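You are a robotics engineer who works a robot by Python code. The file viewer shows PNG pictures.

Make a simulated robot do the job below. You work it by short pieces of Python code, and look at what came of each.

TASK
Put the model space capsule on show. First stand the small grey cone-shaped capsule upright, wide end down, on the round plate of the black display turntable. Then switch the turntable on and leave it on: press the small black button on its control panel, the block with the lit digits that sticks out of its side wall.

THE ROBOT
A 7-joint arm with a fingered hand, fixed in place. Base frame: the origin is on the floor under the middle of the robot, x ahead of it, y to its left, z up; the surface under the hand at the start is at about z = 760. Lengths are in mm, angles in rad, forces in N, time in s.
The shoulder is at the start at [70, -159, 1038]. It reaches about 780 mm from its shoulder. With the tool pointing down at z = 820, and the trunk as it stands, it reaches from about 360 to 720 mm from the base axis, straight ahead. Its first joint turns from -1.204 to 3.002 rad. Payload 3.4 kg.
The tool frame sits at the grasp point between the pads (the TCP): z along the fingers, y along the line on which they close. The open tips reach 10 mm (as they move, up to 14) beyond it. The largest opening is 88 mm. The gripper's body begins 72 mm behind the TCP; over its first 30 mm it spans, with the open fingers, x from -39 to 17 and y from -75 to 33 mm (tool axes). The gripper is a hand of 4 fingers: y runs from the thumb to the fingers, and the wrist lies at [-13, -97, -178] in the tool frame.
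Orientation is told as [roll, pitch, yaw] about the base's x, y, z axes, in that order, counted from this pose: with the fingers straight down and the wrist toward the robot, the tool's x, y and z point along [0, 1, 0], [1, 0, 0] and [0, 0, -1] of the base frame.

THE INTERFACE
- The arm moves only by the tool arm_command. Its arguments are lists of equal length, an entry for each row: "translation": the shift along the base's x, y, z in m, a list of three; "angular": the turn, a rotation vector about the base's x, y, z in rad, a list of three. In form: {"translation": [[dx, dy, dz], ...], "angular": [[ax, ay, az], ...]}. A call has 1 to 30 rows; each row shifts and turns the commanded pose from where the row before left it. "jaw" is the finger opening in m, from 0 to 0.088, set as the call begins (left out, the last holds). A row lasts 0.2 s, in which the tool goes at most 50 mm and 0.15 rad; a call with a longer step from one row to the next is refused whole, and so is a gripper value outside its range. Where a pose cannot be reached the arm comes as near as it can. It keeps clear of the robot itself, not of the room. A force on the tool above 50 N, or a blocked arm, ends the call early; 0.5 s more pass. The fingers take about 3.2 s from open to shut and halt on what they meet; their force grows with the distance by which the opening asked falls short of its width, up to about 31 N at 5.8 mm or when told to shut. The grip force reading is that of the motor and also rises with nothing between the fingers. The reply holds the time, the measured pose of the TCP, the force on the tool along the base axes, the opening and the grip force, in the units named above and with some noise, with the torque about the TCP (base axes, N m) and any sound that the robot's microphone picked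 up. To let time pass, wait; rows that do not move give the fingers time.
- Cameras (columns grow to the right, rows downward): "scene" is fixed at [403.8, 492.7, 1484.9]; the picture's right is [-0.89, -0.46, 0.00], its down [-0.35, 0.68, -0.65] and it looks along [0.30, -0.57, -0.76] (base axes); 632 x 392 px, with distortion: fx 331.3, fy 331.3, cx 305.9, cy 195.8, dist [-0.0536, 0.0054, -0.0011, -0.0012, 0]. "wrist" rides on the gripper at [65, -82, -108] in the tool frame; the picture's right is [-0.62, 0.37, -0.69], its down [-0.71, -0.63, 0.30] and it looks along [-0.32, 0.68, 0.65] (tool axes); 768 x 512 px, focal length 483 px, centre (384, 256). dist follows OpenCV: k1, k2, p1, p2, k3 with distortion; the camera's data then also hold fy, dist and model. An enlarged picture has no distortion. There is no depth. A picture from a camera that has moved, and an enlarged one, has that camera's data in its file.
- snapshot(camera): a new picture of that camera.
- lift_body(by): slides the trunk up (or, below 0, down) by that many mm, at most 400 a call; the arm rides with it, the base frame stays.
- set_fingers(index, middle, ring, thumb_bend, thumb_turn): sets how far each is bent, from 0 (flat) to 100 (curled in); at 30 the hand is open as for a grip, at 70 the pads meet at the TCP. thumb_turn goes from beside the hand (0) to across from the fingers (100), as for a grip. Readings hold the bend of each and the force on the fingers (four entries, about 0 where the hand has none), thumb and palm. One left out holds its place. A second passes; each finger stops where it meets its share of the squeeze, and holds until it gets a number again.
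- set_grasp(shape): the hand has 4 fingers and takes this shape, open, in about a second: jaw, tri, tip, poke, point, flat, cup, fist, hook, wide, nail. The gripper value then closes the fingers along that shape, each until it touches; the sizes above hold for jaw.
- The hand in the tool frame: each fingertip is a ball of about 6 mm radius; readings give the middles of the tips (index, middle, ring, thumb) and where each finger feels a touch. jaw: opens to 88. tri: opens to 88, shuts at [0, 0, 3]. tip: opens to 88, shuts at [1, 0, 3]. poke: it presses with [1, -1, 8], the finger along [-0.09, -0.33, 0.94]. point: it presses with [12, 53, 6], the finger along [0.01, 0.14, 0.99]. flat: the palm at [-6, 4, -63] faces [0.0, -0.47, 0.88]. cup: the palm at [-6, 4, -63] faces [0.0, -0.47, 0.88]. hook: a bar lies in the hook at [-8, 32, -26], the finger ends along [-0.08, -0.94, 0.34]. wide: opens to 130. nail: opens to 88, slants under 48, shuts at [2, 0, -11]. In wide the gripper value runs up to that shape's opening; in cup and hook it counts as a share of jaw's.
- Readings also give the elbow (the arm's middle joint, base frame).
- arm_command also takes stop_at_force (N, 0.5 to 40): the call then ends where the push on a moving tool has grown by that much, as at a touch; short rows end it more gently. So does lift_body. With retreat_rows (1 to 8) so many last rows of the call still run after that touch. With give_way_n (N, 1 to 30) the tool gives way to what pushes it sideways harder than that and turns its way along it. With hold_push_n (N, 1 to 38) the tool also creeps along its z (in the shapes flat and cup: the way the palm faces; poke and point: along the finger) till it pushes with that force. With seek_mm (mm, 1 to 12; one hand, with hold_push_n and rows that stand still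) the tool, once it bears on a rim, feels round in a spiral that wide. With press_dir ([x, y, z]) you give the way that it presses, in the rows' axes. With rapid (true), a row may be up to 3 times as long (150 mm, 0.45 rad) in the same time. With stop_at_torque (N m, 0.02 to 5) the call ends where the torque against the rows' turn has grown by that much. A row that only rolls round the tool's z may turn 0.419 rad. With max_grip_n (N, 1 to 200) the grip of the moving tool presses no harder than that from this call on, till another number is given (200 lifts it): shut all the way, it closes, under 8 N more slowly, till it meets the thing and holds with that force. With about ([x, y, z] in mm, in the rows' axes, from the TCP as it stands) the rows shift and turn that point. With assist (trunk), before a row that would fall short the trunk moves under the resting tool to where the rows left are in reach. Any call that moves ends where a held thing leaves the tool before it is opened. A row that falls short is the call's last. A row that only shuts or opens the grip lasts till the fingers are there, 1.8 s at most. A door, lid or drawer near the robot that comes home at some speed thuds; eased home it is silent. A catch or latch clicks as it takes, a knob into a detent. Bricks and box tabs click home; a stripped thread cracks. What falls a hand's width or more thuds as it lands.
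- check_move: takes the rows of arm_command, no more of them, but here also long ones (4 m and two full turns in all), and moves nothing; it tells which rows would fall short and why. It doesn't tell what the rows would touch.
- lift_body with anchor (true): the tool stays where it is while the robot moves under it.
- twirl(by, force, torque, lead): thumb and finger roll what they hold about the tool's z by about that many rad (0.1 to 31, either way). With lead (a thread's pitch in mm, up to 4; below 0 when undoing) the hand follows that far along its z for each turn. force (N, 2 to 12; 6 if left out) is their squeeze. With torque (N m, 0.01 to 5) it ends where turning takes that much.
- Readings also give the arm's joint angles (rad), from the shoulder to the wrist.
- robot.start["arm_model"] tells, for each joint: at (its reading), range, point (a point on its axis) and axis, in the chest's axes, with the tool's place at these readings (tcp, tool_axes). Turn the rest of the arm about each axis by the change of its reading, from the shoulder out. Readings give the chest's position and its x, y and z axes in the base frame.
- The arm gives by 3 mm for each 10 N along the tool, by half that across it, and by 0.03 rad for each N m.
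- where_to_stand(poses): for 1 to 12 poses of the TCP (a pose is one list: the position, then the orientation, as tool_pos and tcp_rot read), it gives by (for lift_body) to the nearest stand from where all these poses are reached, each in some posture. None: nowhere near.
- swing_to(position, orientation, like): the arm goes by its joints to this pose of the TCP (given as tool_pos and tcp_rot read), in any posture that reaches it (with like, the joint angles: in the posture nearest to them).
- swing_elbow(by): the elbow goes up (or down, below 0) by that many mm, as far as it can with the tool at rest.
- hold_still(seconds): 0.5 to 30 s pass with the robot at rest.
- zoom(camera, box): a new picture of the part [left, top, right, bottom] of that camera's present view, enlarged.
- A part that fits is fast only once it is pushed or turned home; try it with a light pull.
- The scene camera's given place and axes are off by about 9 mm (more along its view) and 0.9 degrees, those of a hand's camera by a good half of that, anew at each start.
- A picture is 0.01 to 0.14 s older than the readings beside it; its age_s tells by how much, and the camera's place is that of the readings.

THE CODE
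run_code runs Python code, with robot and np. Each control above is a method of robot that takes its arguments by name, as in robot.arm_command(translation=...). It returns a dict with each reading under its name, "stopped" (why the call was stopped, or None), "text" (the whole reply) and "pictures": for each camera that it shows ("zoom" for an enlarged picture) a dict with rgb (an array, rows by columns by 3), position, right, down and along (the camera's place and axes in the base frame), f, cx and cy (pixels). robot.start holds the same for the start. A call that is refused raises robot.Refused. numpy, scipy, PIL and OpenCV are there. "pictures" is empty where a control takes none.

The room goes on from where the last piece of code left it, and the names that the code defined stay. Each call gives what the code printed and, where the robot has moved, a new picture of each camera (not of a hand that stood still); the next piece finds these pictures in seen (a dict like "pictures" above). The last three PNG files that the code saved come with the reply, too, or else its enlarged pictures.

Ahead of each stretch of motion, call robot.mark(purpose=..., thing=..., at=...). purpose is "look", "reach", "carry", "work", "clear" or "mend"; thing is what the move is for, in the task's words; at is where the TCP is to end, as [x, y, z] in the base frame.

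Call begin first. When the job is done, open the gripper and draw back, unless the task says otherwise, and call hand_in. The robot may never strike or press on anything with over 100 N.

Request:
begin()

```text
The code runs in /workdir/runs/start0.
t: 0.0
tool_pos: [471.7, -281.3, 991.1]
tcp_rot: [0.002, -0.001, 0.0]
force: [0.4, -0.3, 0.0]
ft_torque: [0.02, -0.01, 0.0]
finger_gap: 87.7
finger_force: 0.1
shape: jaw
bend: [30.0, 30.0, 30.0, 30.0, 97.0]
finger forces: [0.1, 0.0, 0.0, 0.0, 0.0, 0.1]
fingertips: [[5.0, 49.2, 1.4], [-9.3, 50.3, 2.2], [-23.1, 49.3, -0.4], [0.3, -50.0, 1.1]]
joint angles: [2.77, -0.291, -0.695, 1.997, -1.902, 0.773, 1.822]
elbow: [187.5, -97.2, 1282.5]
trunk travel left (down, up): [-660.0, 180.0]
chest position: [0.3, -1.2, 1036.8]
chest axes: [[1.0, 0.0, -0.0004], [0.0, 1.0, 0.0009], [0.0004, -0.0009, 1.0]]
at 0 s; pictures: scene, wrist
```

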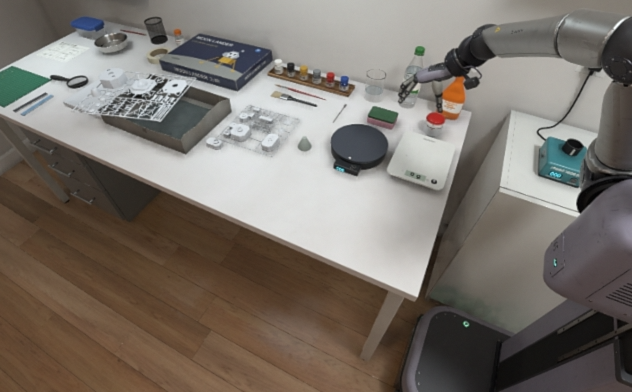

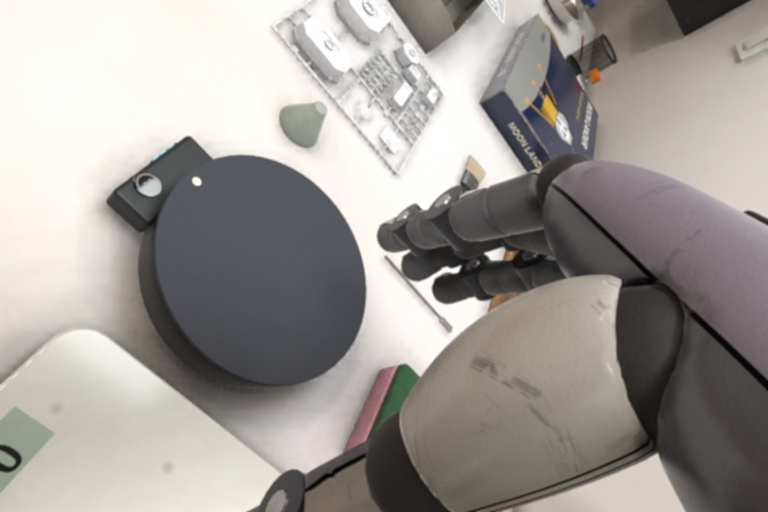

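```python
from PIL import Image
print(robot.start.keys())
for k,v in robot.start['pictures'].items():
    print(k,{a:b for a,b in v.items() if a!='rgb'})
print(robot.start['arm_model'])
z1=robot.zoom(camera='scene',box=[285,105,405,190])
z2=robot.zoom(camera='wrist',box=[90,120,240,245])
z3=robot.zoom(camera='wrist',box=[240,80,368,170])
for i,z in enumerate([z1,z2,z3]):
    p=z['pictures']['zoom']
    print({a:b for a,b in p.items() if a!='rgb'},p['rgb'].shape)
    Image.fromarray(p['rgb']).save(f'z{i}.png')
```

```text
dict_keys(['stopped', 'text', 't', 'tool_pos', 'tcp_rot', 'force', 'ft_torque', 'finger_gap', 'finger_force', 'shape', 'bend', 'finger forces', 'fingertips', 'joint angles', 'elbow', 'trunk travel left (down, up)', 'chest position', 'chest axes', 'pictures', 'arm_model'])
scene {'position': array([ 403.8,  492.7, 1484.9]), 'right': array([-0.8877, -0.4604,  0.    ]), 'down': array([-0.3514,  0.6775, -0.6461]), 'along': array([ 0.2975, -0.5736, -0.7632]), 'f': 331.3, 'cx': 305.9, 'cy': 195.8, 'fy': 331.3, 'dist': array([-0.0536,  0.0054, -0.0011, -0.0012,  0.    ]), 'model': 'radial', 'age_s': 0.09}
wrist {'position': array([ 390.5, -216.9, 1100.4]), 'right': array([ 0.3699, -0.6199,  0.6921]), 'down': array([-0.6302, -0.7147, -0.3033]), 'along': array([ 0.6827, -0.3239, -0.655 ]), 'f': 482.6, 'cx': 384.0, 'cy': 256.0, 'age_s': 0.071}
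{'at': [2.76949, -0.29217, -0.69429, 1.99613, -1.90328, 0.77405, 1.82247], 'range': [[-1.15192, 2.96706], [-0.40143, 2.56563], [-2.56563, 2.56563], [0.03491, 2.51327], [-2.86234, 2.86234], [-2.00713, 2.00713], [-3.00197, 3.00197]], 'point': [[69.6, -91.2, 0.4], [69.6, -157.8, 0.4], [98.8, -133.6, 75.3], [189.2, -94.6, 246.9], [260.8, -157.6, 225.3], [374.0, -292.3, 132.8], [407.1, -292.3, 88.9]], 'axis': [[0.0, -1.0, 0.0009], [0.9317, -0.0003, -0.3631], [0.3478, 0.2888, 0.892], [0.5158, 0.7355, -0.4392], [0.5697, -0.6774, -0.4654], [0.7732, 0.2496, 0.583], [0.6022, -0.0007, -0.7983]], 'slides': [False, False, False, False, False, False, False], 'tcp': [471.0, -279.8, -45.0], 'tool_axes': [[0.0, 1.0, -0.0009], [1.0, 0.0, 0.0005], [0.0005, -0.0009, -1.0]]}
{'position': array([ 403.8,  492.7, 1484.9]), 'right': array([-0.8877, -0.4604,  0.    ]), 'down': array([-0.3514,  0.6775, -0.6461]), 'along': array([ 0.2975, -0.5736, -0.7632]), 'f': 1503.4, 'cx': 136.5, 'cy': 415.5, 'age_s': 0.09} (389, 632, 3)
{'position': array([ 390.5, -216.9, 1100.4]), 'right': array([ 0.3699, -0.6199,  0.6921]), 'down': array([-0.6302, -0.7147, -0.3033]), 'along': array([ 0.6827, -0.3239, -0.655 ]), 'f': 1976.8, 'cx': 1281.0, 'cy': 557.1, 'age_s': 0.071} (512, 768, 3)
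{'position': array([ 390.5, -216.9, 1100.4]), 'right': array([ 0.3699, -0.6199,  0.6921]), 'down': array([-0.6302, -0.7147, -0.3033]), 'along': array([ 0.6827, -0.3239, -0.655 ]), 'f': 2745.6, 'cx': 839.1, 'cy': 1001.2, 'age_s': 0.071} (512, 768, 3)
at 0 s; pictures: z0.png, z1.png, z2.png
```

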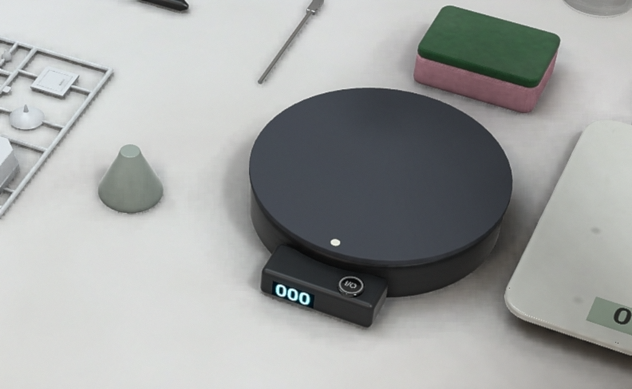

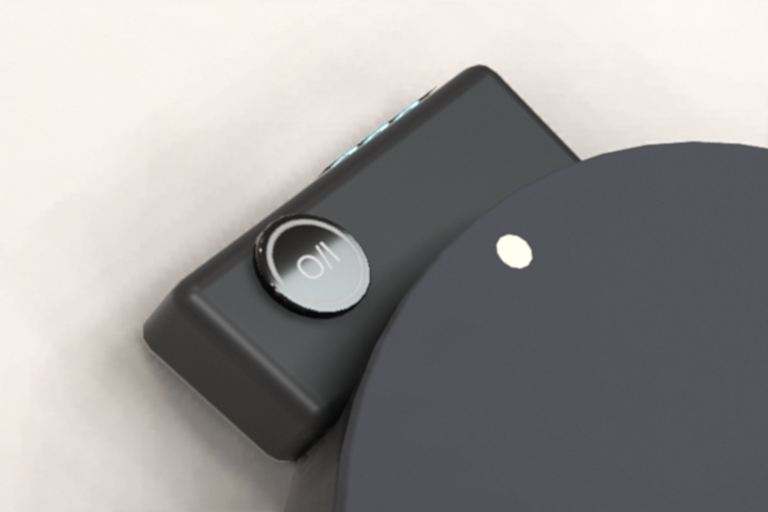

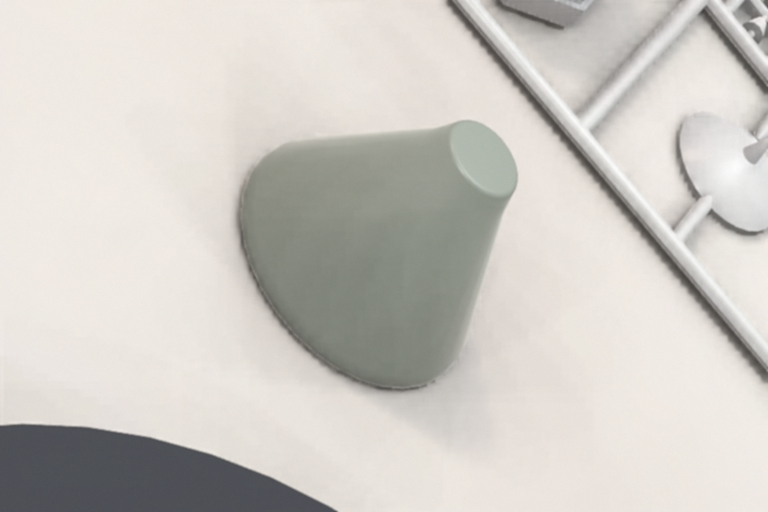

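```python
def ray(p,u,v):
    d=p['along']+p['right']*(u-p['cx'])/p['f']+p['down']*(v-p['cy'])/p['f']
    return np.array(p['position'],float),d/np.linalg.norm(d)
def onz(p,u,v,z):
    o,d=ray(p,u,v); return o+d*(z-o[2])/d[2]
def proj(p,X):
    X=np.atleast_2d(X)-p['position']
    w=X@p['along']
    return np.c_[p['cx']+p['f']*(X@p['right'])/w,p['cy']+p['f']*(X@p['down'])/w]
def tri(rs):
    A=np.zeros((3,3));b=np.zeros(3)
    for o,d in rs:
        M=np.eye(3)-np.outer(d,d);A+=M;b+=M@o
    X=np.linalg.solve(A,b)
    return X,[round(float(np.linalg.norm(np.cross(X-o,d))),1) for o,d in rs]
S=z1['pictures']['zoom'];W1=z2['pictures']['zoom'];W2=z3['pictures']['zoom']
print('cone top',tri([ray(S,130,151),ray(W2,483,159)]))
print('dot',tri([ray(S,335,242.5),ray(W1,514,251)]))
print('button',tri([ray(S,351,285),ray(W1,317,264)]))
z4=robot.zoom(camera='scene',box=[285,128,335,160]); S2=z4['pictures']['zoom']
z5=robot.zoom(camera='scene',box=[325,150,375,182]); S3=z5['pictures']['zoom']
z6=robot.zoom(camera='wrist',box=[60,125,450,400]); W3=z6['pictures']['zoom']
for i,p in enumerate([S2,S3,W3]):
    print({a:b for a,b in p.items() if a in('f','cx','cy')})
    Image.fromarray(p['rgb']).save(f'z{i}.png')
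```

```text
cone top (array([ 781.97318607, -230.46003311,  798.8275048 ]), [5.6, 5.6])
dot (array([ 616.68513292, -209.45953282,  800.14633506]), [6.8, 6.8])
button (array([ 595.50731387, -190.59790523,  787.30568062]), [7.2, 7.2])
{'f': 4013.4, 'cx': 265.7, 'cy': 823.4}
{'f': 4013.4, 'cx': -219.7, 'cy': 556.2}
{'f': 898.5, 'cx': 624.2, 'cy': 243.9}
at 0 s; pictures: z0.png, z1.png, z2.png
```

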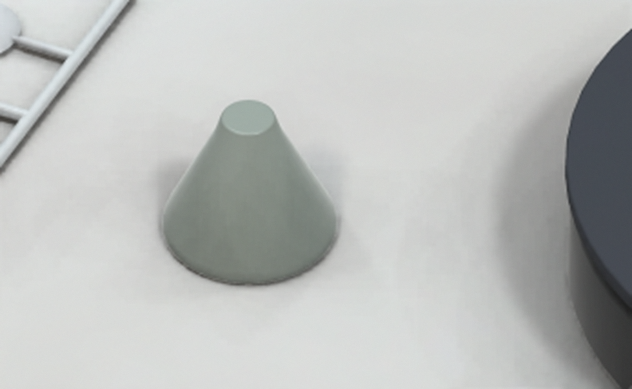

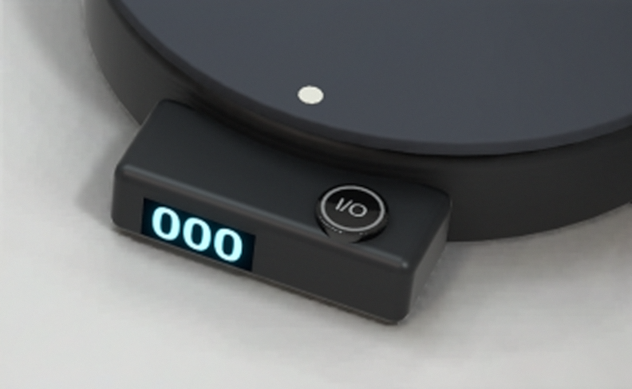

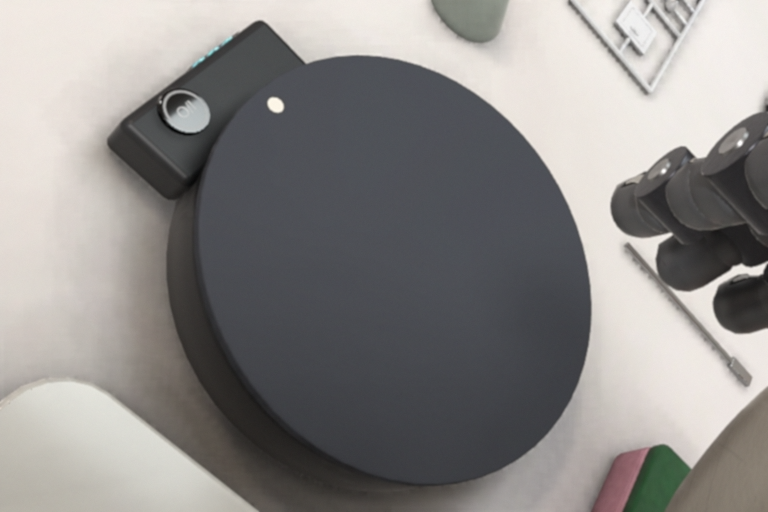

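```python
import cv2
from scipy.optimize import least_squares
# plate circle
def circ(P):
    A=np.c_[2*P[:,:2],np.ones(len(P))];s=np.linalg.lstsq(A,(P[:,:2]**2).sum(1),rcond=None)[0]
    r=np.sqrt(s[2]+s[0]**2+s[1]**2);return s[:2].round(1),round(r,1),np.std(np.linalg.norm(P[:,:2]-s[:2],axis=1)).round(2)
for z in (790,795,800):
    P=np.array([onz(W3,u,v,z) for u,v in [(360,55),(305,64),(591,310),(430,485),(196,225),(500,120),(550,428),(260,397)]])
    P2=np.array([onz(S,u,v,z) for u,v in [(249,170),(370,87),(513,182),(385,264),(290,235),(470,243)]])
    print(z,circ(P),circ(P2))
    print('  cone top',onz(W2,483,159,z).round(1),onz(S2,248,117,z).round(1))
print(tri([ray(S2,248,117),ray(W2,483,159)]))
print(tri([ray(S3,310.5,95),ray(W1,514,251)]))
print(tri([ray(S3,352,208),ray(W1,317,264)]))
for z in (755,760,765):
    P=np.array([onz(W2,u,v,z) for u,v in [(240,215),(250,268),(285,325),(330,365),(395,389),(430,383)]])
    P2=np.array([onz(S2,u,v,z) for u,v in [(164,240),(185,268),(215,281),(250,285),(290,279),(320,262),(337,238)]])
    print(z,'base',circ(P),circ(P2))
for pose in ([740,-230,770,0,0,0],[780,-230,770,0,0,0],[780,-230,770,0,-0.2,0]):
    print(pose,robot.where_to_stand(poses=[pose])['text'])
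```

```text
790 (array([ 615.4, -292.8]), np.float64(93.3), np.float64(1.1)) (array([ 627.5, -308.4]), np.float64(93.1), np.float64(1.32))
  cone top [ 784.9 -228.5  790. ] [ 792.5 -246.4  790. ]
795 (array([ 611.8, -291.6]), np.float64(91.8), np.float64(1.08)) (array([ 625.9, -302.7]), np.float64(92.4), np.float64(1.31))
  cone top [ 778.5 -228.3  795. ] [ 789.7 -241.1  795. ]
800 (array([ 608.2, -290.4]), np.float64(90.3), np.float64(1.06)) (array([ 624.3, -296.9]), np.float64(91.8), np.float64(1.31))
  cone top [ 772.2 -228.1  800. ] [ 786.9 -235.8  800. ]
(array([ 782.06784071, -230.4814045 ,  798.8139509 ]), [5.6, 5.6])
(array([ 616.63970636, -209.43494972,  800.07017425]), [6.8, 6.8])
(array([ 595.68853858, -190.59106179,  787.11167364]), [7.2, 7.2])
755 base (array([ 781. , -228.4]), np.float64(24.3), np.float64(0.1)) (array([ 790.6, -243.5]), np.float64(24.2), np.float64(0.16))
760 base (array([ 775.3, -228.3]), np.float64(24.0), np.float64(0.1)) (array([ 787.9, -238.5]), np.float64(24.0), np.float64(0.16))
765 base (array([ 769.7, -228.1]), np.float64(23.6), np.float64(0.1)) (array([ 785.3, -233.4]), np.float64(23.9), np.float64(0.16))
[740, -230, 770, 0, 0, 0] by: None
[780, -230, 770, 0, 0, 0] by: None
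[780, -230, 770, 0, -0.2, 0] by: None
at 0 s; pictures: scene, wrist
```

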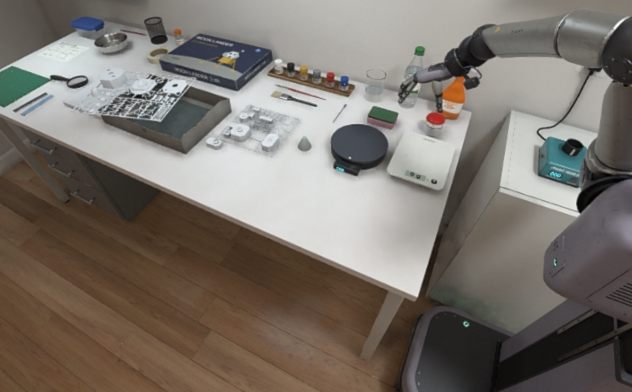

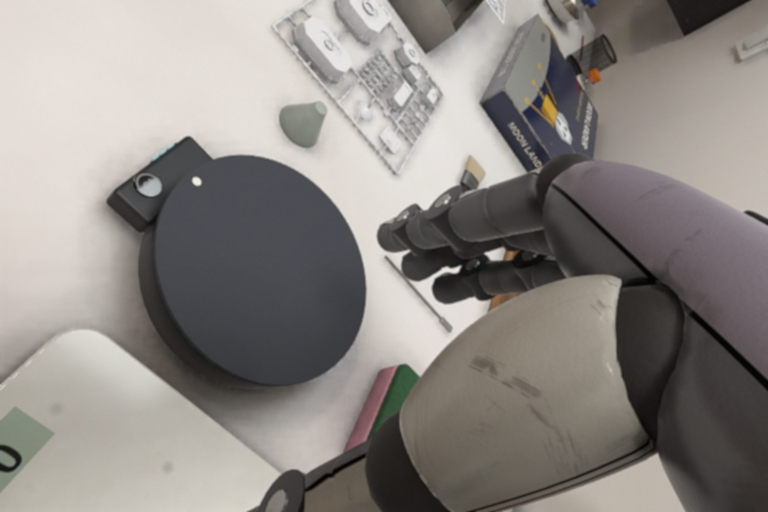

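```python
from scipy.spatial.transform import Rotation as Rot
p0=np.array(robot.start['tool_pos'])
for x in (700,740,778):
  for pitch in (0,-0.2,-0.35,-0.5,-0.7):
    r=robot.check_move(translation=[list((np.array([x,-230,772])-p0)/1000)],angular=[[0,pitch,0]])
    print(x,pitch,r['text'].replace('\n',' | '))
    print('    ',robot.where_to_stand(poses=[[x,-230,772,0,pitch,0]])['text'])
```

```text
700 0 every row is in reach | fingertips at the last pose, as now bent (base frame): [[749.0, -224.0, 771.0], [750.0, -238.0, 770.0], [750.0, -252.0, 773.0], [650.0, -229.0, 772.0]]
     by: -100.0
700 -0.2 every row is in reach | fingertips at the last pose, as now bent (base frame): [[748.0, -224.0, 781.0], [749.0, -238.0, 780.0], [749.0, -252.0, 783.0], [651.0, -229.0, 762.0]]
     by: -100.0
700 -0.35 every row is in reach | fingertips at the last pose, as now bent (base frame): [[746.0, -224.0, 788.0], [748.0, -238.0, 787.0], [747.0, -252.0, 790.0], [653.0, -229.0, 755.0]]
     by: -100.0
700 -0.5 every row is in reach | fingertips at the last pose, as now bent (base frame): [[744.0, -224.0, 795.0], [745.0, -238.0, 794.0], [744.0, -252.0, 797.0], [656.0, -229.0, 748.0]]
     by: -100.0
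700 -0.7 every row is in reach | fingertips at the last pose, as now bent (base frame): [[738.0, -224.0, 803.0], [740.0, -238.0, 803.0], [738.0, -252.0, 805.0], [662.0, -229.0, 740.0]]
     by: -100.0
740 0 would fall short: row 1 (row 1: the arm is stretched; short by 12.0 mm and 0.0 rad; no clear posture reaches the last pose from here; it does with the tool turned by [0.0, -0.524, 0.0] rad about the base axes; with assist the robot looks for a place from which the rows are in reach) | fingertips at the last pose, as now bent (base frame): [[789.0, -224.0, 771.0], [790.0, -238.0, 770.0], [790.0, -252.0, 773.0], [690.0, -229.0, 772.0]]
     by: None
740 -0.2 every row is in reach | fingertips at the last pose, as now bent (base frame): [[788.0, -224.0, 781.0], [789.0, -238.0, 780.0], [789.0, -252.0, 783.0], [691.0, -229.0, 762.0]]
     by: None
740 -0.35 every row is in reach | fingertips at the last pose, as now bent (base frame): [[786.0, -224.0, 788.0], [788.0, -238.0, 787.0], [787.0, -252.0, 790.0], [693.0, -229.0, 755.0]]
     by: -100.0
740 -0.5 every row is in reach | fingertips at the last pose, as now bent (base frame): [[784.0, -224.0, 795.0], [785.0, -238.0, 794.0], [784.0, -252.0, 797.0], [696.0, -229.0, 748.0]]
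     by: -100.0
740 -0.7 every row is in reach | fingertips at the last pose, as now bent (base frame): [[778.0, -224.0, 803.0], [780.0, -238.0, 803.0], [778.0, -252.0, 805.0], [702.0, -229.0, 740.0]]
     by: -200.0
778 0 would fall short: row 1 (row 1: the arm is stretched; short by 58.0 mm and 0.0 rad; no clear posture reaches the last pose from here; with assist the robot looks for a place from which the rows are in reach) | fingertips at the last pose, as now bent (base frame): [[827.0, -224.0, 771.0], [828.0, -238.0, 770.0], [828.0, -252.0, 773.0], [728.0, -229.0, 772.0]]
     by: None
778 -0.2 would fall short: row 1 (row 1: the arm is stretched; short by 23.0 mm and 0.017 rad; no clear posture reaches the last pose from here; with assist the robot looks for a place from which the rows are in reach) | fingertips at the last pose, as now bent (base frame): [[826.0, -224.0, 781.0], [827.0, -238.0, 780.0], [827.0, -252.0, 783.0], [729.0, -229.0, 762.0]]
     by: None
778 -0.35 would fall short: row 1 (row 1: the arm is stretched; short by 4.0 mm and 0.0 rad; the last pose is in reach with the trunk moved by -50.0 mm; with assist the robot looks for a place from which the rows are in reach) | fingertips at the last pose, as now bent (base frame): [[824.0, -224.0, 788.0], [826.0, -238.0, 787.0], [825.0, -252.0, 790.0], [731.0, -229.0, 755.0]]
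     by: None
778 -0.5 every row is in reach | fingertips at the last pose, as now bent (base frame): [[822.0, -224.0, 795.0], [823.0, -238.0, 794.0], [822.0, -252.0, 797.0], [734.0, -229.0, 748.0]]
     by: -200.0
778 -0.7 every row is in reach | fingertips at the last pose, as now bent (base frame): [[816.0, -224.0, 803.0], [818.0, -238.0, 803.0], [816.0, -252.0, 805.0], [740.0, -229.0, 740.0]]
     by: -200.0
at 0 s; pictures: scene, wrist
```

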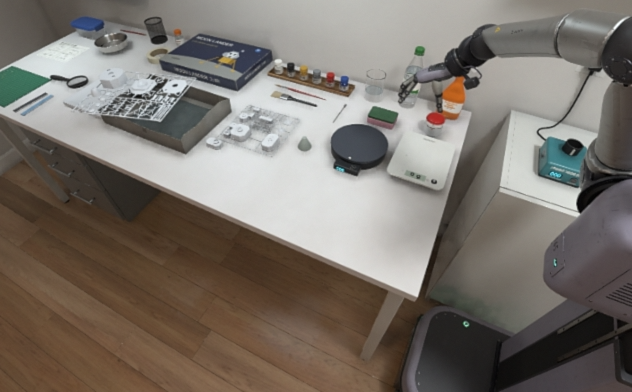

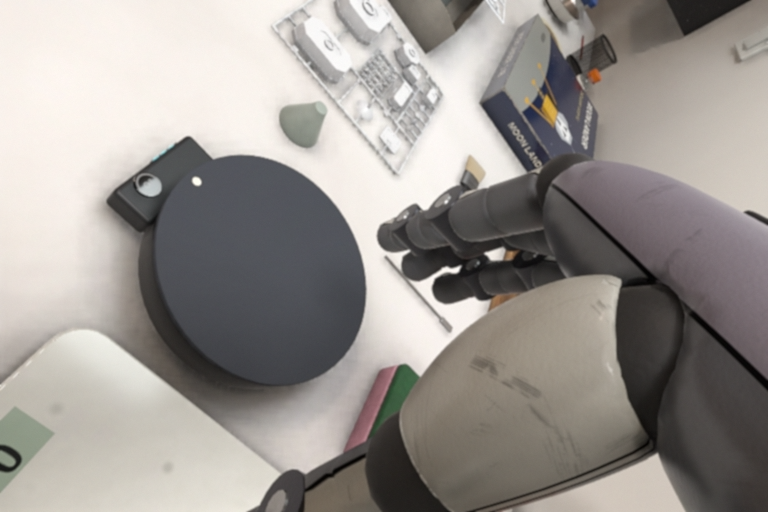

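```python
R0=np.array([[0,1,0],[1,0,0],[0,0,-1.]]).T
def Rtool(rpy): return Rot.from_euler('xyz',rpy).as_matrix()@R0
sc=robot.start['pictures']['scene']
def undist(u,v):
    K=np.array([[sc['f'],0,sc['cx']],[0,sc['f'],sc['cy']],[0,0,1]])
    return cv2.undistortPoints(np.array([[[u,v]]],float),K,sc['dist'],P=K)[0,0]
print('cab floor',onz(sc,*undist(428,297),0))
for z in (700,760,800): print('cab top',z,[onz(sc,*undist(*q),z).round() for q in [(500,188),(511,111),(578,214),(540,176)]])
print('table',[onz(sc,*undist(*q),760).round() for q in [(417,296),(472,112),(0,110)]])
print('scale',[onz(sc,*undist(*q),780).round() for q in [(388,172),(442,190),(455,143),(405,133)]])
print('bottles',[onz(sc,*undist(*q),760).round() for q in [(450,117),(407,103),(434,133)]])
print('sprue',[onz(robot.start['pictures']['wrist'],*q,763).round() for q in [(396,174),(273,25),(443,95)]])
sh=np.array([70,-159,937.])
for th in (0.55,0.6,0.65,0.7):
  for yaw in (-0.8,-0.95):
    rpy=[th,0,yaw]; R=Rtool(rpy); T=np.array([778,-230,780.])
    w=T+R@np.array([-13,-97,-178.])
    print(rpy,'z',R[:,2].round(2),'wrist',w.round(),np.linalg.norm(w-sh).round(),'cam',(T+R@np.array([65,-82,-108.])).round(),robot.where_to_stand(poses=[list(T)+rpy])['text'])
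# cone silhouettes
z7=robot.zoom(camera='wrist',box=[258,93,348,153]); W4=z7['pictures']['zoom']
Image.fromarray(W4['rgb']).save('z0.png')
```

```text
cab floor [ 182.67079931 -332.96513278    0.        ]
cab top 700 [array([ 167., -415.,  700.]), array([ 173., -887.,  700.]), array([ -69., -417.,  700.]), array([  49., -538.,  700.])]
cab top 760 [array([ 186., -346.,  760.]), array([ 191., -781.,  760.]), array([ -33., -348.,  760.]), array([  76., -459.,  760.])]
cab top 800 [array([ 198., -299.,  800.]), array([ 202., -711.,  800.]), array([  -9., -301.,  800.]), array([  94., -406.,  800.])]
table [array([319.,  99., 760.]), array([ 324., -701.,  760.]), array([1943.,  109.,  760.])]
scale [array([ 504., -232.,  780.]), array([ 343., -235.,  780.]), array([ 349., -462.,  780.]), array([ 511., -434.,  780.])]
bottles [array([ 392., -629.,  760.]), array([ 558., -640.,  760.]), array([ 424., -508.,  760.])]
sprue [array([ 850., -342.,  763.]), array([ 844., -136.,  763.]), array([1065., -333.,  763.])]
[0.55, 0, -0.8] z [ 0.37  0.36 -0.85] wrist [ 636. -233.  925.] 571.0 cam [ 720. -172.  906.] by: None
[0.55, 0, -0.95] z [ 0.43  0.3  -0.85] wrist [ 637. -212.  925.] 569.0 cam [ 729. -164.  906.] by: None
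[0.6, 0, -0.8] z [ 0.41  0.39 -0.83] wrist [ 631. -238.  920.] 566.0 cam [ 716. -176.  906.] by: None
[0.6, 0, -0.95] z [ 0.46  0.33 -0.83] wrist [ 631. -216.  920.] 564.0 cam [ 724. -168.  906.] by: None
[0.65, 0, -0.8] z [ 0.43  0.42 -0.8 ] wrist [ 626. -243.  914.] 562.0 cam [ 711. -181.  905.] by: None
[0.65, 0, -0.95] z [ 0.49  0.35 -0.8 ] wrist [ 626. -220.  914.] 559.0 cam [ 719. -171.  905.] by: None
[0.7, 0, -0.8] z [ 0.46  0.45 -0.76] wrist [ 621. -247.  908.] 559.0 cam [ 707. -185.  904.] by: None
[0.7, 0, -0.95] z [ 0.52  0.37 -0.76] wrist [ 620. -224.  908.] 555.0 cam [ 714. -175.  904.] by: None
at 0 s; pictures: scene, wrist, z0.png
```

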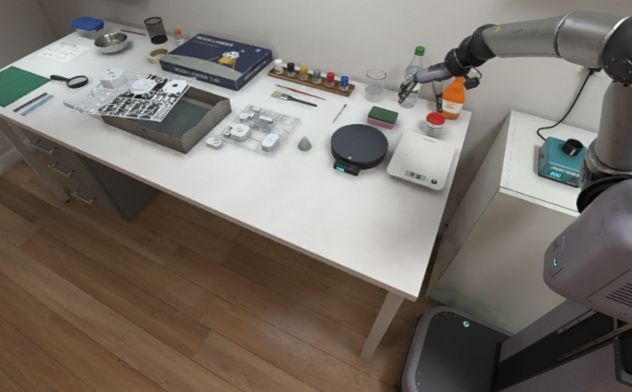

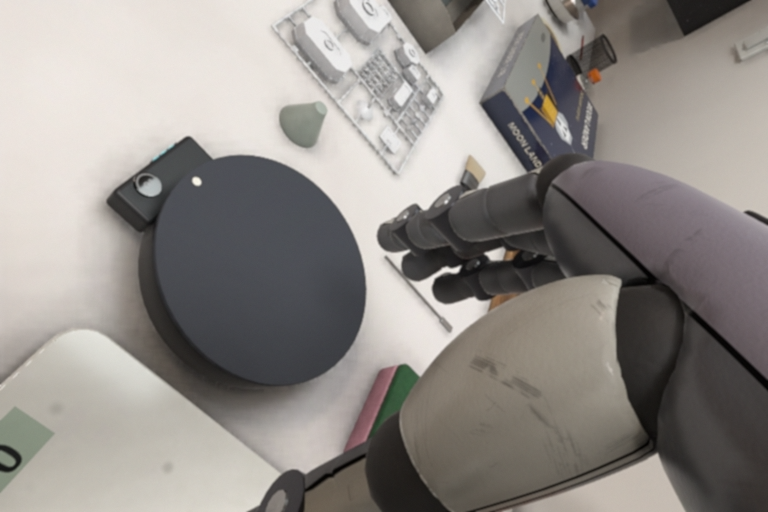

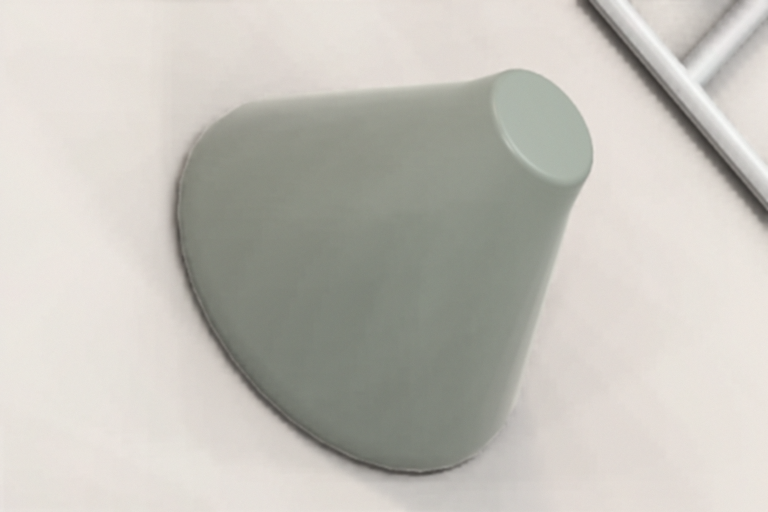

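```python
robot.mark(purpose='reach',thing='small grey cone-shaped capsule',at=[778,-230,780])
r=robot.set_grasp(shape='tri'); print(r['text'])
r=robot.lift_body(by=-100); print(r['text'])
WB=robot.snapshot(camera='wrist')['pictures']['wrist']
def zoom_at(cam,full,X,half):
    u,v=proj(full,X)[0]
    H,Wd=full['rgb'].shape[:2]
    b=[max(0,u-half*1.5),max(0,v-half),min(Wd,u+half*1.5),min(H,v+half)]
    return robot.zoom(camera=cam,box=[int(round(x)) for x in b])['pictures']['zoom']
print(proj(WB,np.array([[776,-228,780],[592,-190,787],[612,-291,795]])))
B_cone=zoom_at('wrist',WB,np.array([776,-228,778]),42)
B_btn=zoom_at('wrist',WB,np.array([598,-196,787]),70)
Image.fromarray(B_cone['rgb']).save('z0.png');Image.fromarray(B_btn['rgb']).save('z1.png')
```

```text
t: 0.9
tool_pos: [471.6, -281.3, 991.4]
tcp_rot: [0.002, -0.001, 0.0]
force: [-0.4, 0.2, -0.4]
ft_torque: [0.0, -0.01, 0.02]
finger_gap: 86.2
finger_force: 0.1
shape: tri
bend: [31.0, 30.0, 92.0, 30.0, 97.0]
finger forces: [0.1, 0.1, 0.0, 0.1, 0.1, 0.0]
fingertips: [[7.0, 49.1, 2.2], [-6.7, 49.9, 3.3], [-21.0, -6.0, -42.3], [0.3, -50.0, 1.1]]
joint angles: [2.77, -0.291, -0.695, 1.995, -1.904, 0.775, 1.824]
elbow: [187.5, -97.2, 1282.5]
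trunk travel left (down, up): [-660.0, 180.0]
chest position: [0.3, -1.2, 1036.8]
chest axes: [[1.0, 0.0, -0.0004], [0.0, 1.0, 0.0009], [0.0004, -0.0009, 1.0]]
t: 2.7
tool_pos: [471.2, -281.2, 893.4]
tcp_rot: [0.002, -0.001, 0.0]
force: [0.0, -0.3, 0.3]
ft_torque: [-0.01, 0.03, 0.01]
finger_gap: 86.2
finger_force: 0.1
shape: tri
bend: [31.0, 30.0, 95.0, 30.0, 97.0]
finger forces: [0.1, 0.0, 0.0, 0.0, 0.0, 0.1]
fingertips: [[7.0, 49.1, 2.2], [-6.7, 49.9, 3.3], [-21.0, -5.9, -45.7], [0.3, -50.0, 1.1]]
joint angles: [2.772, -0.293, -0.696, 1.997, -1.904, 0.777, 1.824]
elbow: [188.9, -96.2, 1185.7]
trunk travel left (down, up): [-560.0, 280.0]
chest position: [0.6, 0.1, 937.0]
chest axes: [[1.0, 0.0, -0.0003], [0.0, 1.0, 0.0009], [0.0003, -0.0009, 1.0]]
[[379.88740792  59.13029152]
 [223.10395539 110.22864567]
 [361.82343013 217.9820807 ]]
at 3 s; pictures: scene, wrist, z0.png, z1.png
```

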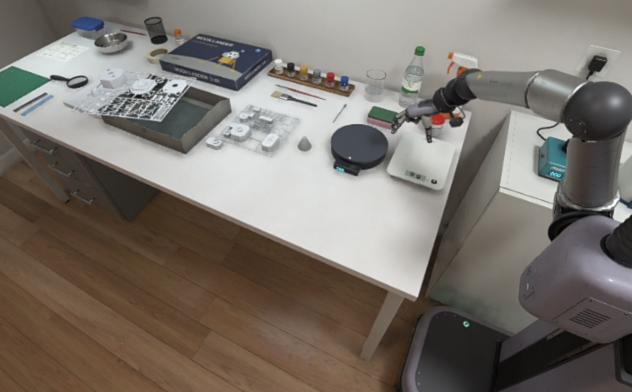

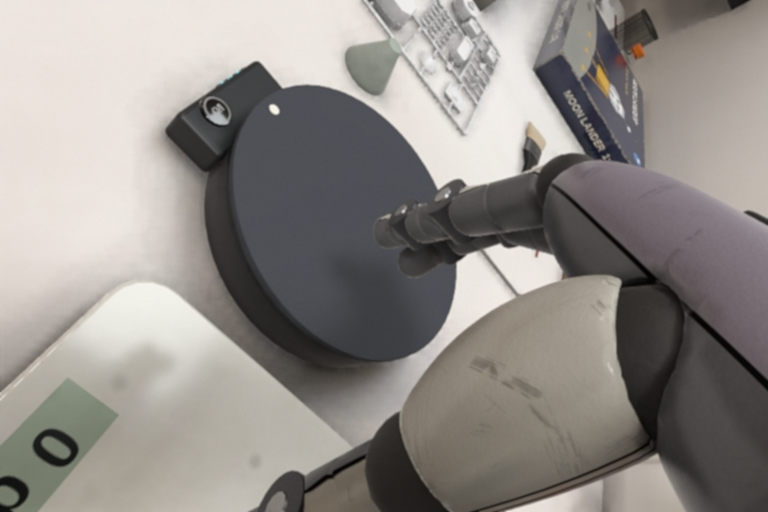

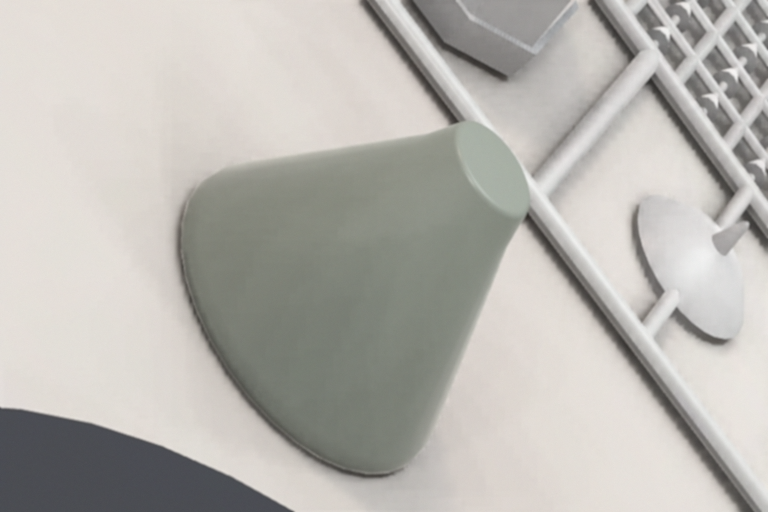

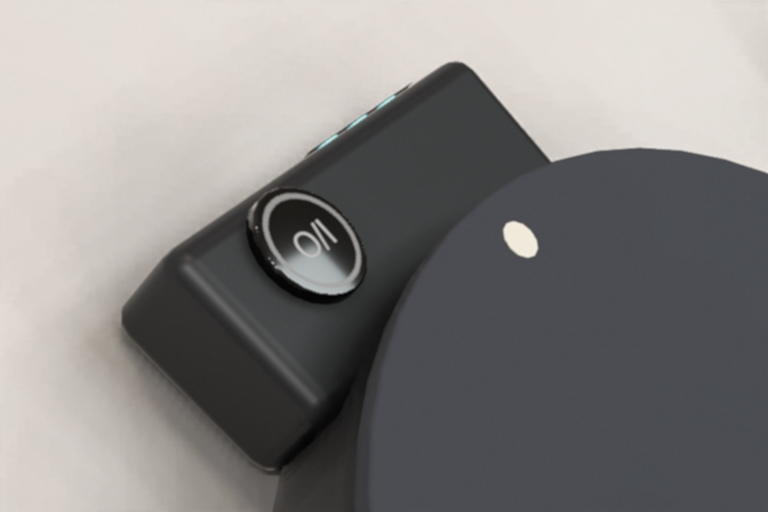

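```python
print('top',tri([ray(W2,483,159),ray(B_cone,492,170)]))
print('dot',tri([ray(W1,514,251),ray(B_btn,520.5,239.5)]))
print('btn',tri([ray(W1,317,264),ray(B_btn,313,241)]))
for z in (755,760,765):
    P=np.array([onz(B_cone,u,v,z) for u,v in [(180,250),(190,305),(222,368),(270,425),(320,461),(370,475),(400,470)]])
    print(z,circ(P))
# profile: for silhouette points, distance of ray to axis per height
def profile(p,pts,c,zs):
    out=[]
    for z in zs:
        out.append(min(np.linalg.norm(onz(p,u,v,z)[:2]-c) for u,v in pts))
    return np.array(out)
im=B_cone['rgb'].astype(int)
m=((im[...,1]-im[...,0])>1)&(im[...,1]-im[...,2]>4)&(im[...,1]<200)
m=cv2.morphologyEx(m.astype(np.uint8),cv2.MORPH_CLOSE,np.ones((9,9)))
m=cv2.morphologyEx(m,cv2.MORPH_OPEN,np.ones((9,9)))
cs=max(cv2.findContours(m,cv2.RETR_EXTERNAL,cv2.CHAIN_APPROX_NONE)[0],key=cv2.contourArea)[:,0]
P=np.array([onz(B_cone,u,v,760) for u,v in [(180,250),(190,305),(222,368),(270,425),(320,461),(370,475),(400,470)]]);c=circ(P)[0]
zs=np.arange(760,802,2)
print(dict(zip(zs.tolist(),profile(B_cone,cs[::2],c,zs).round(1).tolist())))
for z in (795,797,799): print(z,onz(B_cone,492,170,z))
v=B_cone['rgb'].copy();cv2.drawContours(v,[cs[:,None]],-1,(255,0,0),1);Image.fromarray(v).save('z0.png')
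cur=r
def rel(cur,T,rpy):
    return list((np.array(T)-np.array(cur['tool_pos']))/1000),list((Rot.from_euler('xyz',rpy)*Rot.from_euler('xyz',cur['tcp_rot']).inv()).as_rotvec())
for rpy in ([0.5,0,-0.88],[0.55,0,-0.92],[0.6,0,-0.95],[0.65,0,-0.98],[0.55,-0.08,-0.85],[0.5,-0.1,-0.8]):
  for x in (776,783):
    t,a=rel(cur,[x,-229,778],rpy)
    print(x,rpy,robot.check_move(translation=[t],angular=[a])['text'].replace('\n',' | '))
```

```text
top (array([ 767.93363849, -227.85168966,  803.33277039]), [0.1, 0.1])
dot (array([ 605.31639602, -207.54257693,  804.67359466]), [0.2, 0.2])
btn (array([ 584.20634052, -189.19470498,  792.25186766]), [0.3, 0.3])
755 (array([ 785.6, -228.4]), np.float64(24.2), np.float64(0.21))
760 (array([ 777.5, -228.1]), np.float64(23.7), np.float64(0.2))
765 (array([ 769.5, -227.9]), np.float64(23.2), np.float64(0.2))
{760: 21.3, 762: 21.4, 764: 20.7, 766: 20.0, 768: 19.4, 770: 18.8, 772: 17.7, 774: 16.7, 776: 16.1, 778: 15.3, 780: 14.2, 782: 13.6, 784: 12.5, 786: 11.7, 788: 10.8, 790: 10.0, 792: 9.1, 794: 8.3, 796: 7.7, 798: 7.2, 800: 4.3}
795 [ 783.91451385 -228.20711247  795.        ]
797 [ 780.07958174 -228.09528437  797.        ]
799 [ 776.24464964 -227.98345626  799.        ]
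776 [0.5, 0, -0.88] would fall short: row 1 (row 1: joint 7 at its end (1 is at the shoulder); short by 80.0 mm and 0.244 rad; another posture of the arm reaches the last pose; with assist the robot looks for a place from which the rows are in reach) | fingertips at the last pose, as now bent (base frame): [[813.0, -262.0, 778.0], [804.0, -270.0, 771.0], [741.0, -250.0, 807.0], [745.0, -190.0, 776.0]]
783 [0.5, 0, -0.88] would fall short: row 1 (row 1: joint 7 at its end (1 is at the shoulder); short by 87.0 mm and 0.262 rad; no clear posture reaches the last pose from here; with assist the robot looks for a place from which the rows are in reach) | fingertips at the last pose, as now bent (base frame): [[820.0, -262.0, 778.0], [811.0, -270.0, 771.0], [748.0, -250.0, 807.0], [752.0, -190.0, 776.0]]
776 [0.55, 0, -0.92] would fall short: row 1 (row 1: joint 7 at its end (1 is at the shoulder); short by 77.0 mm and 0.262 rad; another posture of the arm reaches the last pose; with assist the robot looks for a place from which the rows are in reach) | fingertips at the last pose, as now bent (base frame): [[811.0, -263.0, 779.0], [803.0, -271.0, 771.0], [739.0, -249.0, 805.0], [746.0, -188.0, 776.0]]
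783 [0.55, 0, -0.92] would fall short: row 1 (row 1: joint 7 at its end (1 is at the shoulder); short by 83.0 mm and 0.279 rad; another posture of the arm reaches the last pose; with assist the robot looks for a place from which the rows are in reach) | fingertips at the last pose, as now bent (base frame): [[818.0, -263.0, 779.0], [810.0, -271.0, 771.0], [746.0, -249.0, 805.0], [753.0, -188.0, 776.0]]
776 [0.6, 0, -0.95] would fall short: row 1 (row 1: joint 7 at its end (1 is at the shoulder); short by 73.0 mm and 0.244 rad; another posture of the arm reaches the last pose; with assist the robot looks for a place from which the rows are in reach) | fingertips at the last pose, as now bent (base frame): [[810.0, -264.0, 779.0], [802.0, -272.0, 770.0], [738.0, -249.0, 803.0], [748.0, -188.0, 776.0]]
783 [0.6, 0, -0.95] would fall short: row 1 (row 1: joint 7 at its end (1 is at the shoulder); short by 79.0 mm and 0.262 rad; another posture of the arm reaches the last pose; with assist the robot looks for a place from which the rows are in reach) | fingertips at the last pose, as now bent (base frame): [[817.0, -264.0, 779.0], [809.0, -272.0, 770.0], [745.0, -249.0, 803.0], [755.0, -188.0, 776.0]]
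776 [0.65, 0, -0.98] would fall short: row 1 (row 1: joint 7 at its end (1 is at the shoulder); short by 68.0 mm and 0.227 rad; another posture of the arm reaches the last pose; with assist the robot looks for a place from which the rows are in reach) | fingertips at the last pose, as now bent (base frame): [[809.0, -265.0, 779.0], [801.0, -272.0, 770.0], [736.0, -248.0, 801.0], [749.0, -187.0, 776.0]]
783 [0.65, 0, -0.98] would fall short: row 1 (row 1: joint 7 at its end (1 is at the shoulder); short by 74.0 mm and 0.262 rad; another posture of the arm reaches the last pose; with assist the robot looks for a place from which the rows are in reach) | fingertips at the last pose, as now bent (base frame): [[816.0, -265.0, 779.0], [808.0, -272.0, 770.0], [743.0, -248.0, 801.0], [756.0, -187.0, 776.0]]
776 [0.55, -0.08, -0.85] would fall short: row 1 (row 1: joint 7 at its end (1 is at the shoulder); short by 55.0 mm and 0.157 rad; another posture of the arm reaches the last pose; with assist the robot looks for a place from which the rows are in reach) | fingertips at the last pose, as now bent (base frame): [[814.0, -260.0, 783.0], [806.0, -269.0, 775.0], [739.0, -250.0, 805.0], [744.0, -191.0, 772.0]]
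783 [0.55, -0.08, -0.85] would fall short: row 1 (row 1: joint 7 at its end (1 is at the shoulder); short by 60.0 mm and 0.175 rad; another posture of the arm reaches the last pose; with assist the robot looks for a place from which the rows are in reach) | fingertips at the last pose, as now bent (base frame): [[821.0, -260.0, 783.0], [813.0, -269.0, 775.0], [746.0, -250.0, 805.0], [751.0, -191.0, 772.0]]
776 [0.5, -0.1, -0.8] would fall short: row 1 (row 1: joint 7 at its end (1 is at the shoulder); short by 52.0 mm and 0.157 rad; another posture of the arm reaches the last pose; with assist the robot looks for a place from which the rows are in reach) | fingertips at the last pose, as now bent (base frame): [[815.0, -258.0, 783.0], [808.0, -268.0, 776.0], [741.0, -250.0, 806.0], [742.0, -193.0, 771.0]]
783 [0.5, -0.1, -0.8] would fall short: row 1 (row 1: joint 7 at its end (1 is at the shoulder); short by 59.0 mm and 0.175 rad; another posture of the arm reaches the last pose; with assist the robot looks for a place from which the rows are in reach) | fingertips at the last pose, as now bent (base frame): [[822.0, -258.0, 783.0], [815.0, -268.0, 776.0], [748.0, -250.0, 806.0], [749.0, -193.0, 771.0]]
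at 3 s; pictures: scene, wrist, z0.png
```

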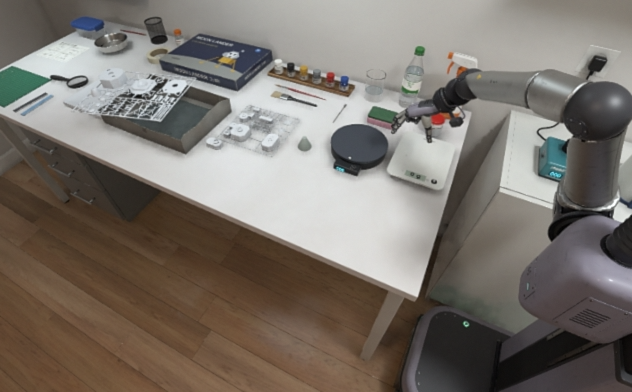

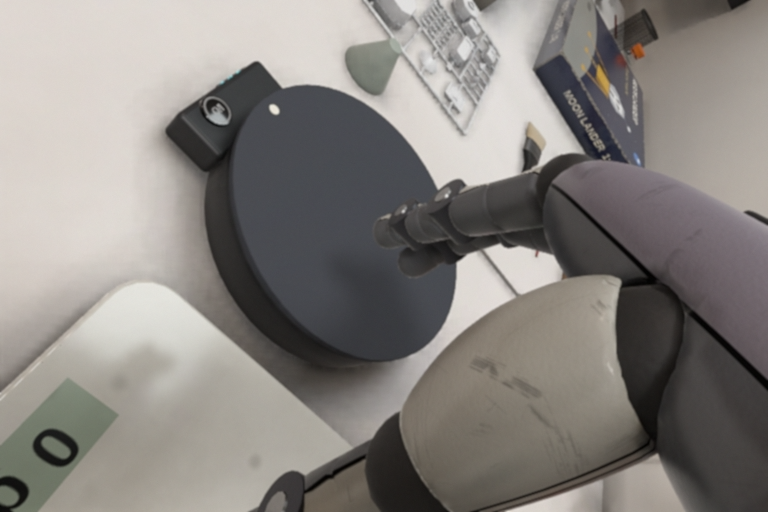

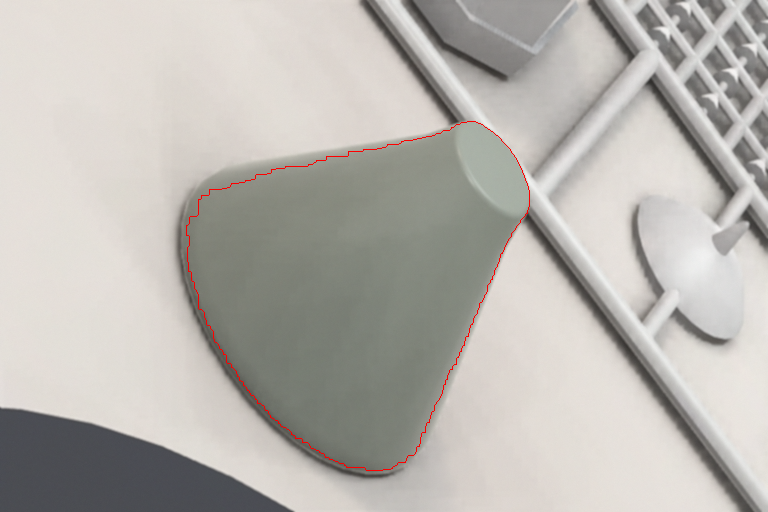

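```python
am=robot.start['arm_model']
Q0=np.array(am['at']);RG=np.array(am['range']);PT=np.array(am['point']);AX=np.array(am['axis']);AX/=np.linalg.norm(AX,axis=1)[:,None]
TA=np.array(am['tool_axes']).T;TC=np.array(am['tcp'])
def fk(q,chest):
    R=np.eye(3);t=np.zeros(3);pts=[]
    for i in range(7):
        pts.append(R@PT[i]+t+chest)
        Ri=Rot.from_rotvec(AX[i]*(q[i]-Q0[i])).as_matrix()
        t=R@(PT[i]-Ri@PT[i])+t;R=R@Ri
    return R@TC+t+chest,R@TA,np.array(pts)
chest=np.array(cur['chest position']);qn=np.array(cur['joint angles'])
print(fk(qn,chest)[0],cur['tool_pos'])
def ik(T,rpy,q0,chest,w=2.0):
    Rd=Rtool(rpy)
    def f(q):
        p,R,_=fk(q,chest)
        return np.r_[p-T,300*Rot.from_matrix(R@Rd.T).as_rotvec(),w*(q-q0)]
    s=least_squares(f,np.clip(q0,RG[:,0]+.01,RG[:,1]-.01),bounds=(RG[:,0],RG[:,1]))
    return s.x,np.linalg.norm(s.fun[:6])
np.set_printoptions(precision=2,suppress=True,linewidth=160)
qf=qn.copy();qf[4]=0;qf[5]=-0.6;qf[6]=0
for rpy in ([0.6,0,-0.95],[0.55,-0.08,-0.85],[0.6,-0.05,-0.9],[0.6,-0.05,-0.6]):
  for T in ([773,-229,780],[750,-245,840],[610,-291,820]):
    for q0 in (qn,qf):
        q,e=ik(np.array(T,float),rpy,q0,chest)
        print(rpy,T,q,round(e,1),'elbow',fk(q,chest)[2][3].round())
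```

```text
[ 471.10063537 -279.65133902  893.0246716 ] [471.2, -281.2, 893.4]
[0.6, 0, -0.95] [773, -229, 780] [ 1.87  0.2   0.28  0.67 -0.89 -0.46  1.56] 0.2 elbow [ 342. -207.  992.]
[0.6, 0, -0.95] [773, -229, 780] [ 1.83 -0.07 -0.52  0.67  0.48 -0.41  0.94] 0.1 elbow [ 347. -153.  986.]
[0.6, 0, -0.95] [750, -245, 840] [ 2.1   0.26  0.23  0.9  -0.9  -0.47  1.56] 0.2 elbow [ 319. -224. 1051.]
[0.6, 0, -0.95] [750, -245, 840] [ 2.06 -0.07 -0.47  0.9   0.52 -0.4   0.79] 0.1 elbow [ 329. -150. 1047.]
[0.6, 0, -0.95] [610, -291, 820] [ 2.41 -0.16 -0.53  1.75 -1.19  0.33  2.37] 0.0 elbow [ 275. -126. 1127.]
[0.6, 0, -0.95] [610, -291, 820] [ 2.55  0.19 -0.22  1.75  0.39  0.08  0.45] 0.0 elbow [ 246. -217. 1148.]
[0.55, -0.08, -0.85] [773, -229, 780] [ 1.88  0.21  0.27  0.7  -0.95 -0.41  1.48] 0.2 elbow [ 340. -209.  995.]
[0.55, -0.08, -0.85] [773, -229, 780] [ 1.85 -0.06 -0.48  0.7   0.48 -0.34  0.77] 0.1 elbow [ 346. -154.  991.]
[0.55, -0.08, -0.85] [750, -245, 840] [ 2.11  0.27  0.23  0.93 -0.96 -0.42  1.49] 0.2 elbow [ 317. -227. 1053.]
[0.55, -0.08, -0.85] [750, -245, 840] [ 2.08 -0.05 -0.42  0.93  0.5  -0.34  0.63] 0.1 elbow [ 327. -154. 1051.]
[0.55, -0.08, -0.85] [610, -291, 820] [ 2.37 -0.21 -0.59  1.76 -1.08  0.41  2.18] 0.0 elbow [ 280. -114. 1120.]
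[0.55, -0.08, -0.85] [610, -291, 820] [ 2.55  0.23 -0.2   1.76  0.28  0.13  0.39] 0.0 elbow [ 243. -227. 1148.]
[0.6, -0.05, -0.9] [773, -229, 780] [ 1.89  0.21  0.25  0.73 -0.95 -0.39  1.58] 0.2 elbow [ 340. -209.  998.]
[0.6, -0.05, -0.9] [773, -229, 780] [ 1.86 -0.07 -0.48  0.73  0.51 -0.33  0.82] 0.1 elbow [ 346. -152.  993.]
[0.6, -0.05, -0.9] [750, -245, 840] [ 2.12  0.27  0.21  0.95 -0.96 -0.4   1.58] 0.2 elbow [ 316. -226. 1055.]
[0.6, -0.05, -0.9] [750, -245, 840] [ 2.08 -0.06 -0.43  0.95  0.54 -0.33  0.68] 0.1 elbow [ 327. -153. 1052.]
[0.6, -0.05, -0.9] [610, -291, 820] [ 2.37 -0.21 -0.58  1.77 -1.05  0.41  2.22] 0.0 elbow [ 280. -115. 1120.]
[0.6, -0.05, -0.9] [610, -291, 820] [ 2.56  0.24 -0.2   1.77  0.3   0.15  0.43] 0.0 elbow [ 242. -230. 1147.]
[0.6, -0.05, -0.6] [773, -229, 780] [ 1.77 -0.07 -0.8   0.7  -1.58  0.56  3.  ] 8.2 elbow [ 349. -160.  975.]
[0.6, -0.05, -0.6] [773, -229, 780] [ 1.83  0.16 -0.12  0.58  0.54 -0.41  0.24] 0.1 elbow [ 344. -205.  980.]
[0.6, -0.05, -0.6] [750, -245, 840] [ 1.94 -0.09 -0.81  0.84 -1.63  0.65  3.  ] 0.7 elbow [ 339. -154. 1020.]
[0.6, -0.05, -0.6] [750, -245, 840] [ 2.07  0.19 -0.11  0.83  0.51 -0.4   0.18] 0.1 elbow [ 324. -214. 1045.]
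[0.6, -0.05, -0.6] [610, -291, 820] [ 2.4   0.01 -0.53  1.67 -1.3   0.57  2.07] 0.0 elbow [ 276. -176. 1128.]
[0.6, -0.05, -0.6] [610, -291, 820] [ 2.58  0.58 -0.05  1.67  0.11 -0.    0.11] 0.0 elbow [ 219. -312. 1119.]
at 3 s; pictures: none, as the robot has not moved
```

```python
G_RPY=[0.58,-0.04,-0.92]
PRE=np.array([755,-240,842.])
ql=np.array([2.1,0.1,-0.15,0.93,-0.3,-0.38,1.3])
qpre,e=ik(PRE,G_RPY,ql,chest);print(qpre,e)
for x in (765,772,780):
    q,e=ik(np.array([x,-231,782.]),G_RPY,qpre,chest);print(x,q,round(e,2))
HP=np.array([[7,49,2],[-7,50,3],[0,-50,1],[65,-82,-108],[-39,-75,-72],[-39,33,-72],[-39,-75,-102],[-13,-97,-178.]])
for s in np.linspace(0,1,11):
    p,R,pts=fk(qn+(qpre-qn)*s,chest)
    H=p+HP@R.T
    print(round(s,1),p.round(),Rot.from_matrix(R@R0.T).as_euler('xyz'),'low',H[:,2].min().round(),'elbow',pts[3].round(),'wrist',pts[5].round())
```

```text
[ 2.1   0.09 -0.1   0.87 -0.31 -0.38  1.24] 0.004619929117639749
765 [ 1.94  0.06 -0.13  0.79 -0.3  -0.32  1.3 ] 0.01
772 [ 1.9   0.07 -0.11  0.7  -0.3  -0.36  1.28] 0.02
780 [ 1.83  0.08 -0.08  0.57 -0.3  -0.42  1.26] 0.04
0.0 [ 471. -280.  893.] [ 0. -0. -0.] low 890.0 elbow [ 189.  -94. 1184.] wrist [ 374. -292. 1071.]
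0.1 [ 528. -278.  899.] [-0.02 -0.13 -0.02] low 892.0 elbow [ 207. -103. 1177.] wrist [ 409. -284. 1063.]
0.2 [ 580. -273.  905.] [-0.02 -0.25 -0.05] low 892.0 elbow [ 225. -113. 1168.] wrist [ 441. -275. 1054.]
0.3 [ 624. -269.  910.] [ 0.01 -0.35 -0.12] low 892.0 elbow [ 241. -122. 1158.] wrist [ 471. -264. 1043.]
0.4 [ 661. -264.  912.] [ 0.07 -0.43 -0.22] low 890.0 elbow [ 257. -131. 1146.] wrist [ 499. -254. 1032.]
0.5 [ 691. -261.  910.] [ 0.15 -0.46 -0.34] low 886.0 elbow [ 272. -140. 1133.] wrist [ 523. -243. 1022.]
0.6 [ 715. -259.  903.] [ 0.25 -0.46 -0.48] low 880.0 elbow [ 285. -149. 1119.] wrist [ 545. -234. 1011.]
0.7 [ 732. -257.  892.] [ 0.35 -0.41 -0.62] low 871.0 elbow [ 297. -158. 1103.] wrist [ 564. -227. 1002.]
0.8 [ 744. -254.  877.] [ 0.44 -0.32 -0.75] low 860.0 elbow [ 308. -167. 1087.] wrist [ 581. -223.  994.]
0.9 [ 751. -249.  859.] [ 0.52 -0.19 -0.85] low 849.0 elbow [ 317. -176. 1070.] wrist [ 595. -221.  986.]
1.0 [ 755. -240.  842.] [ 0.58 -0.04 -0.92] low 838.0 elbow [ 325. -185. 1053.] wrist [ 607. -224.  980.]
at 3 s; pictures: none, as the robot has not moved
```

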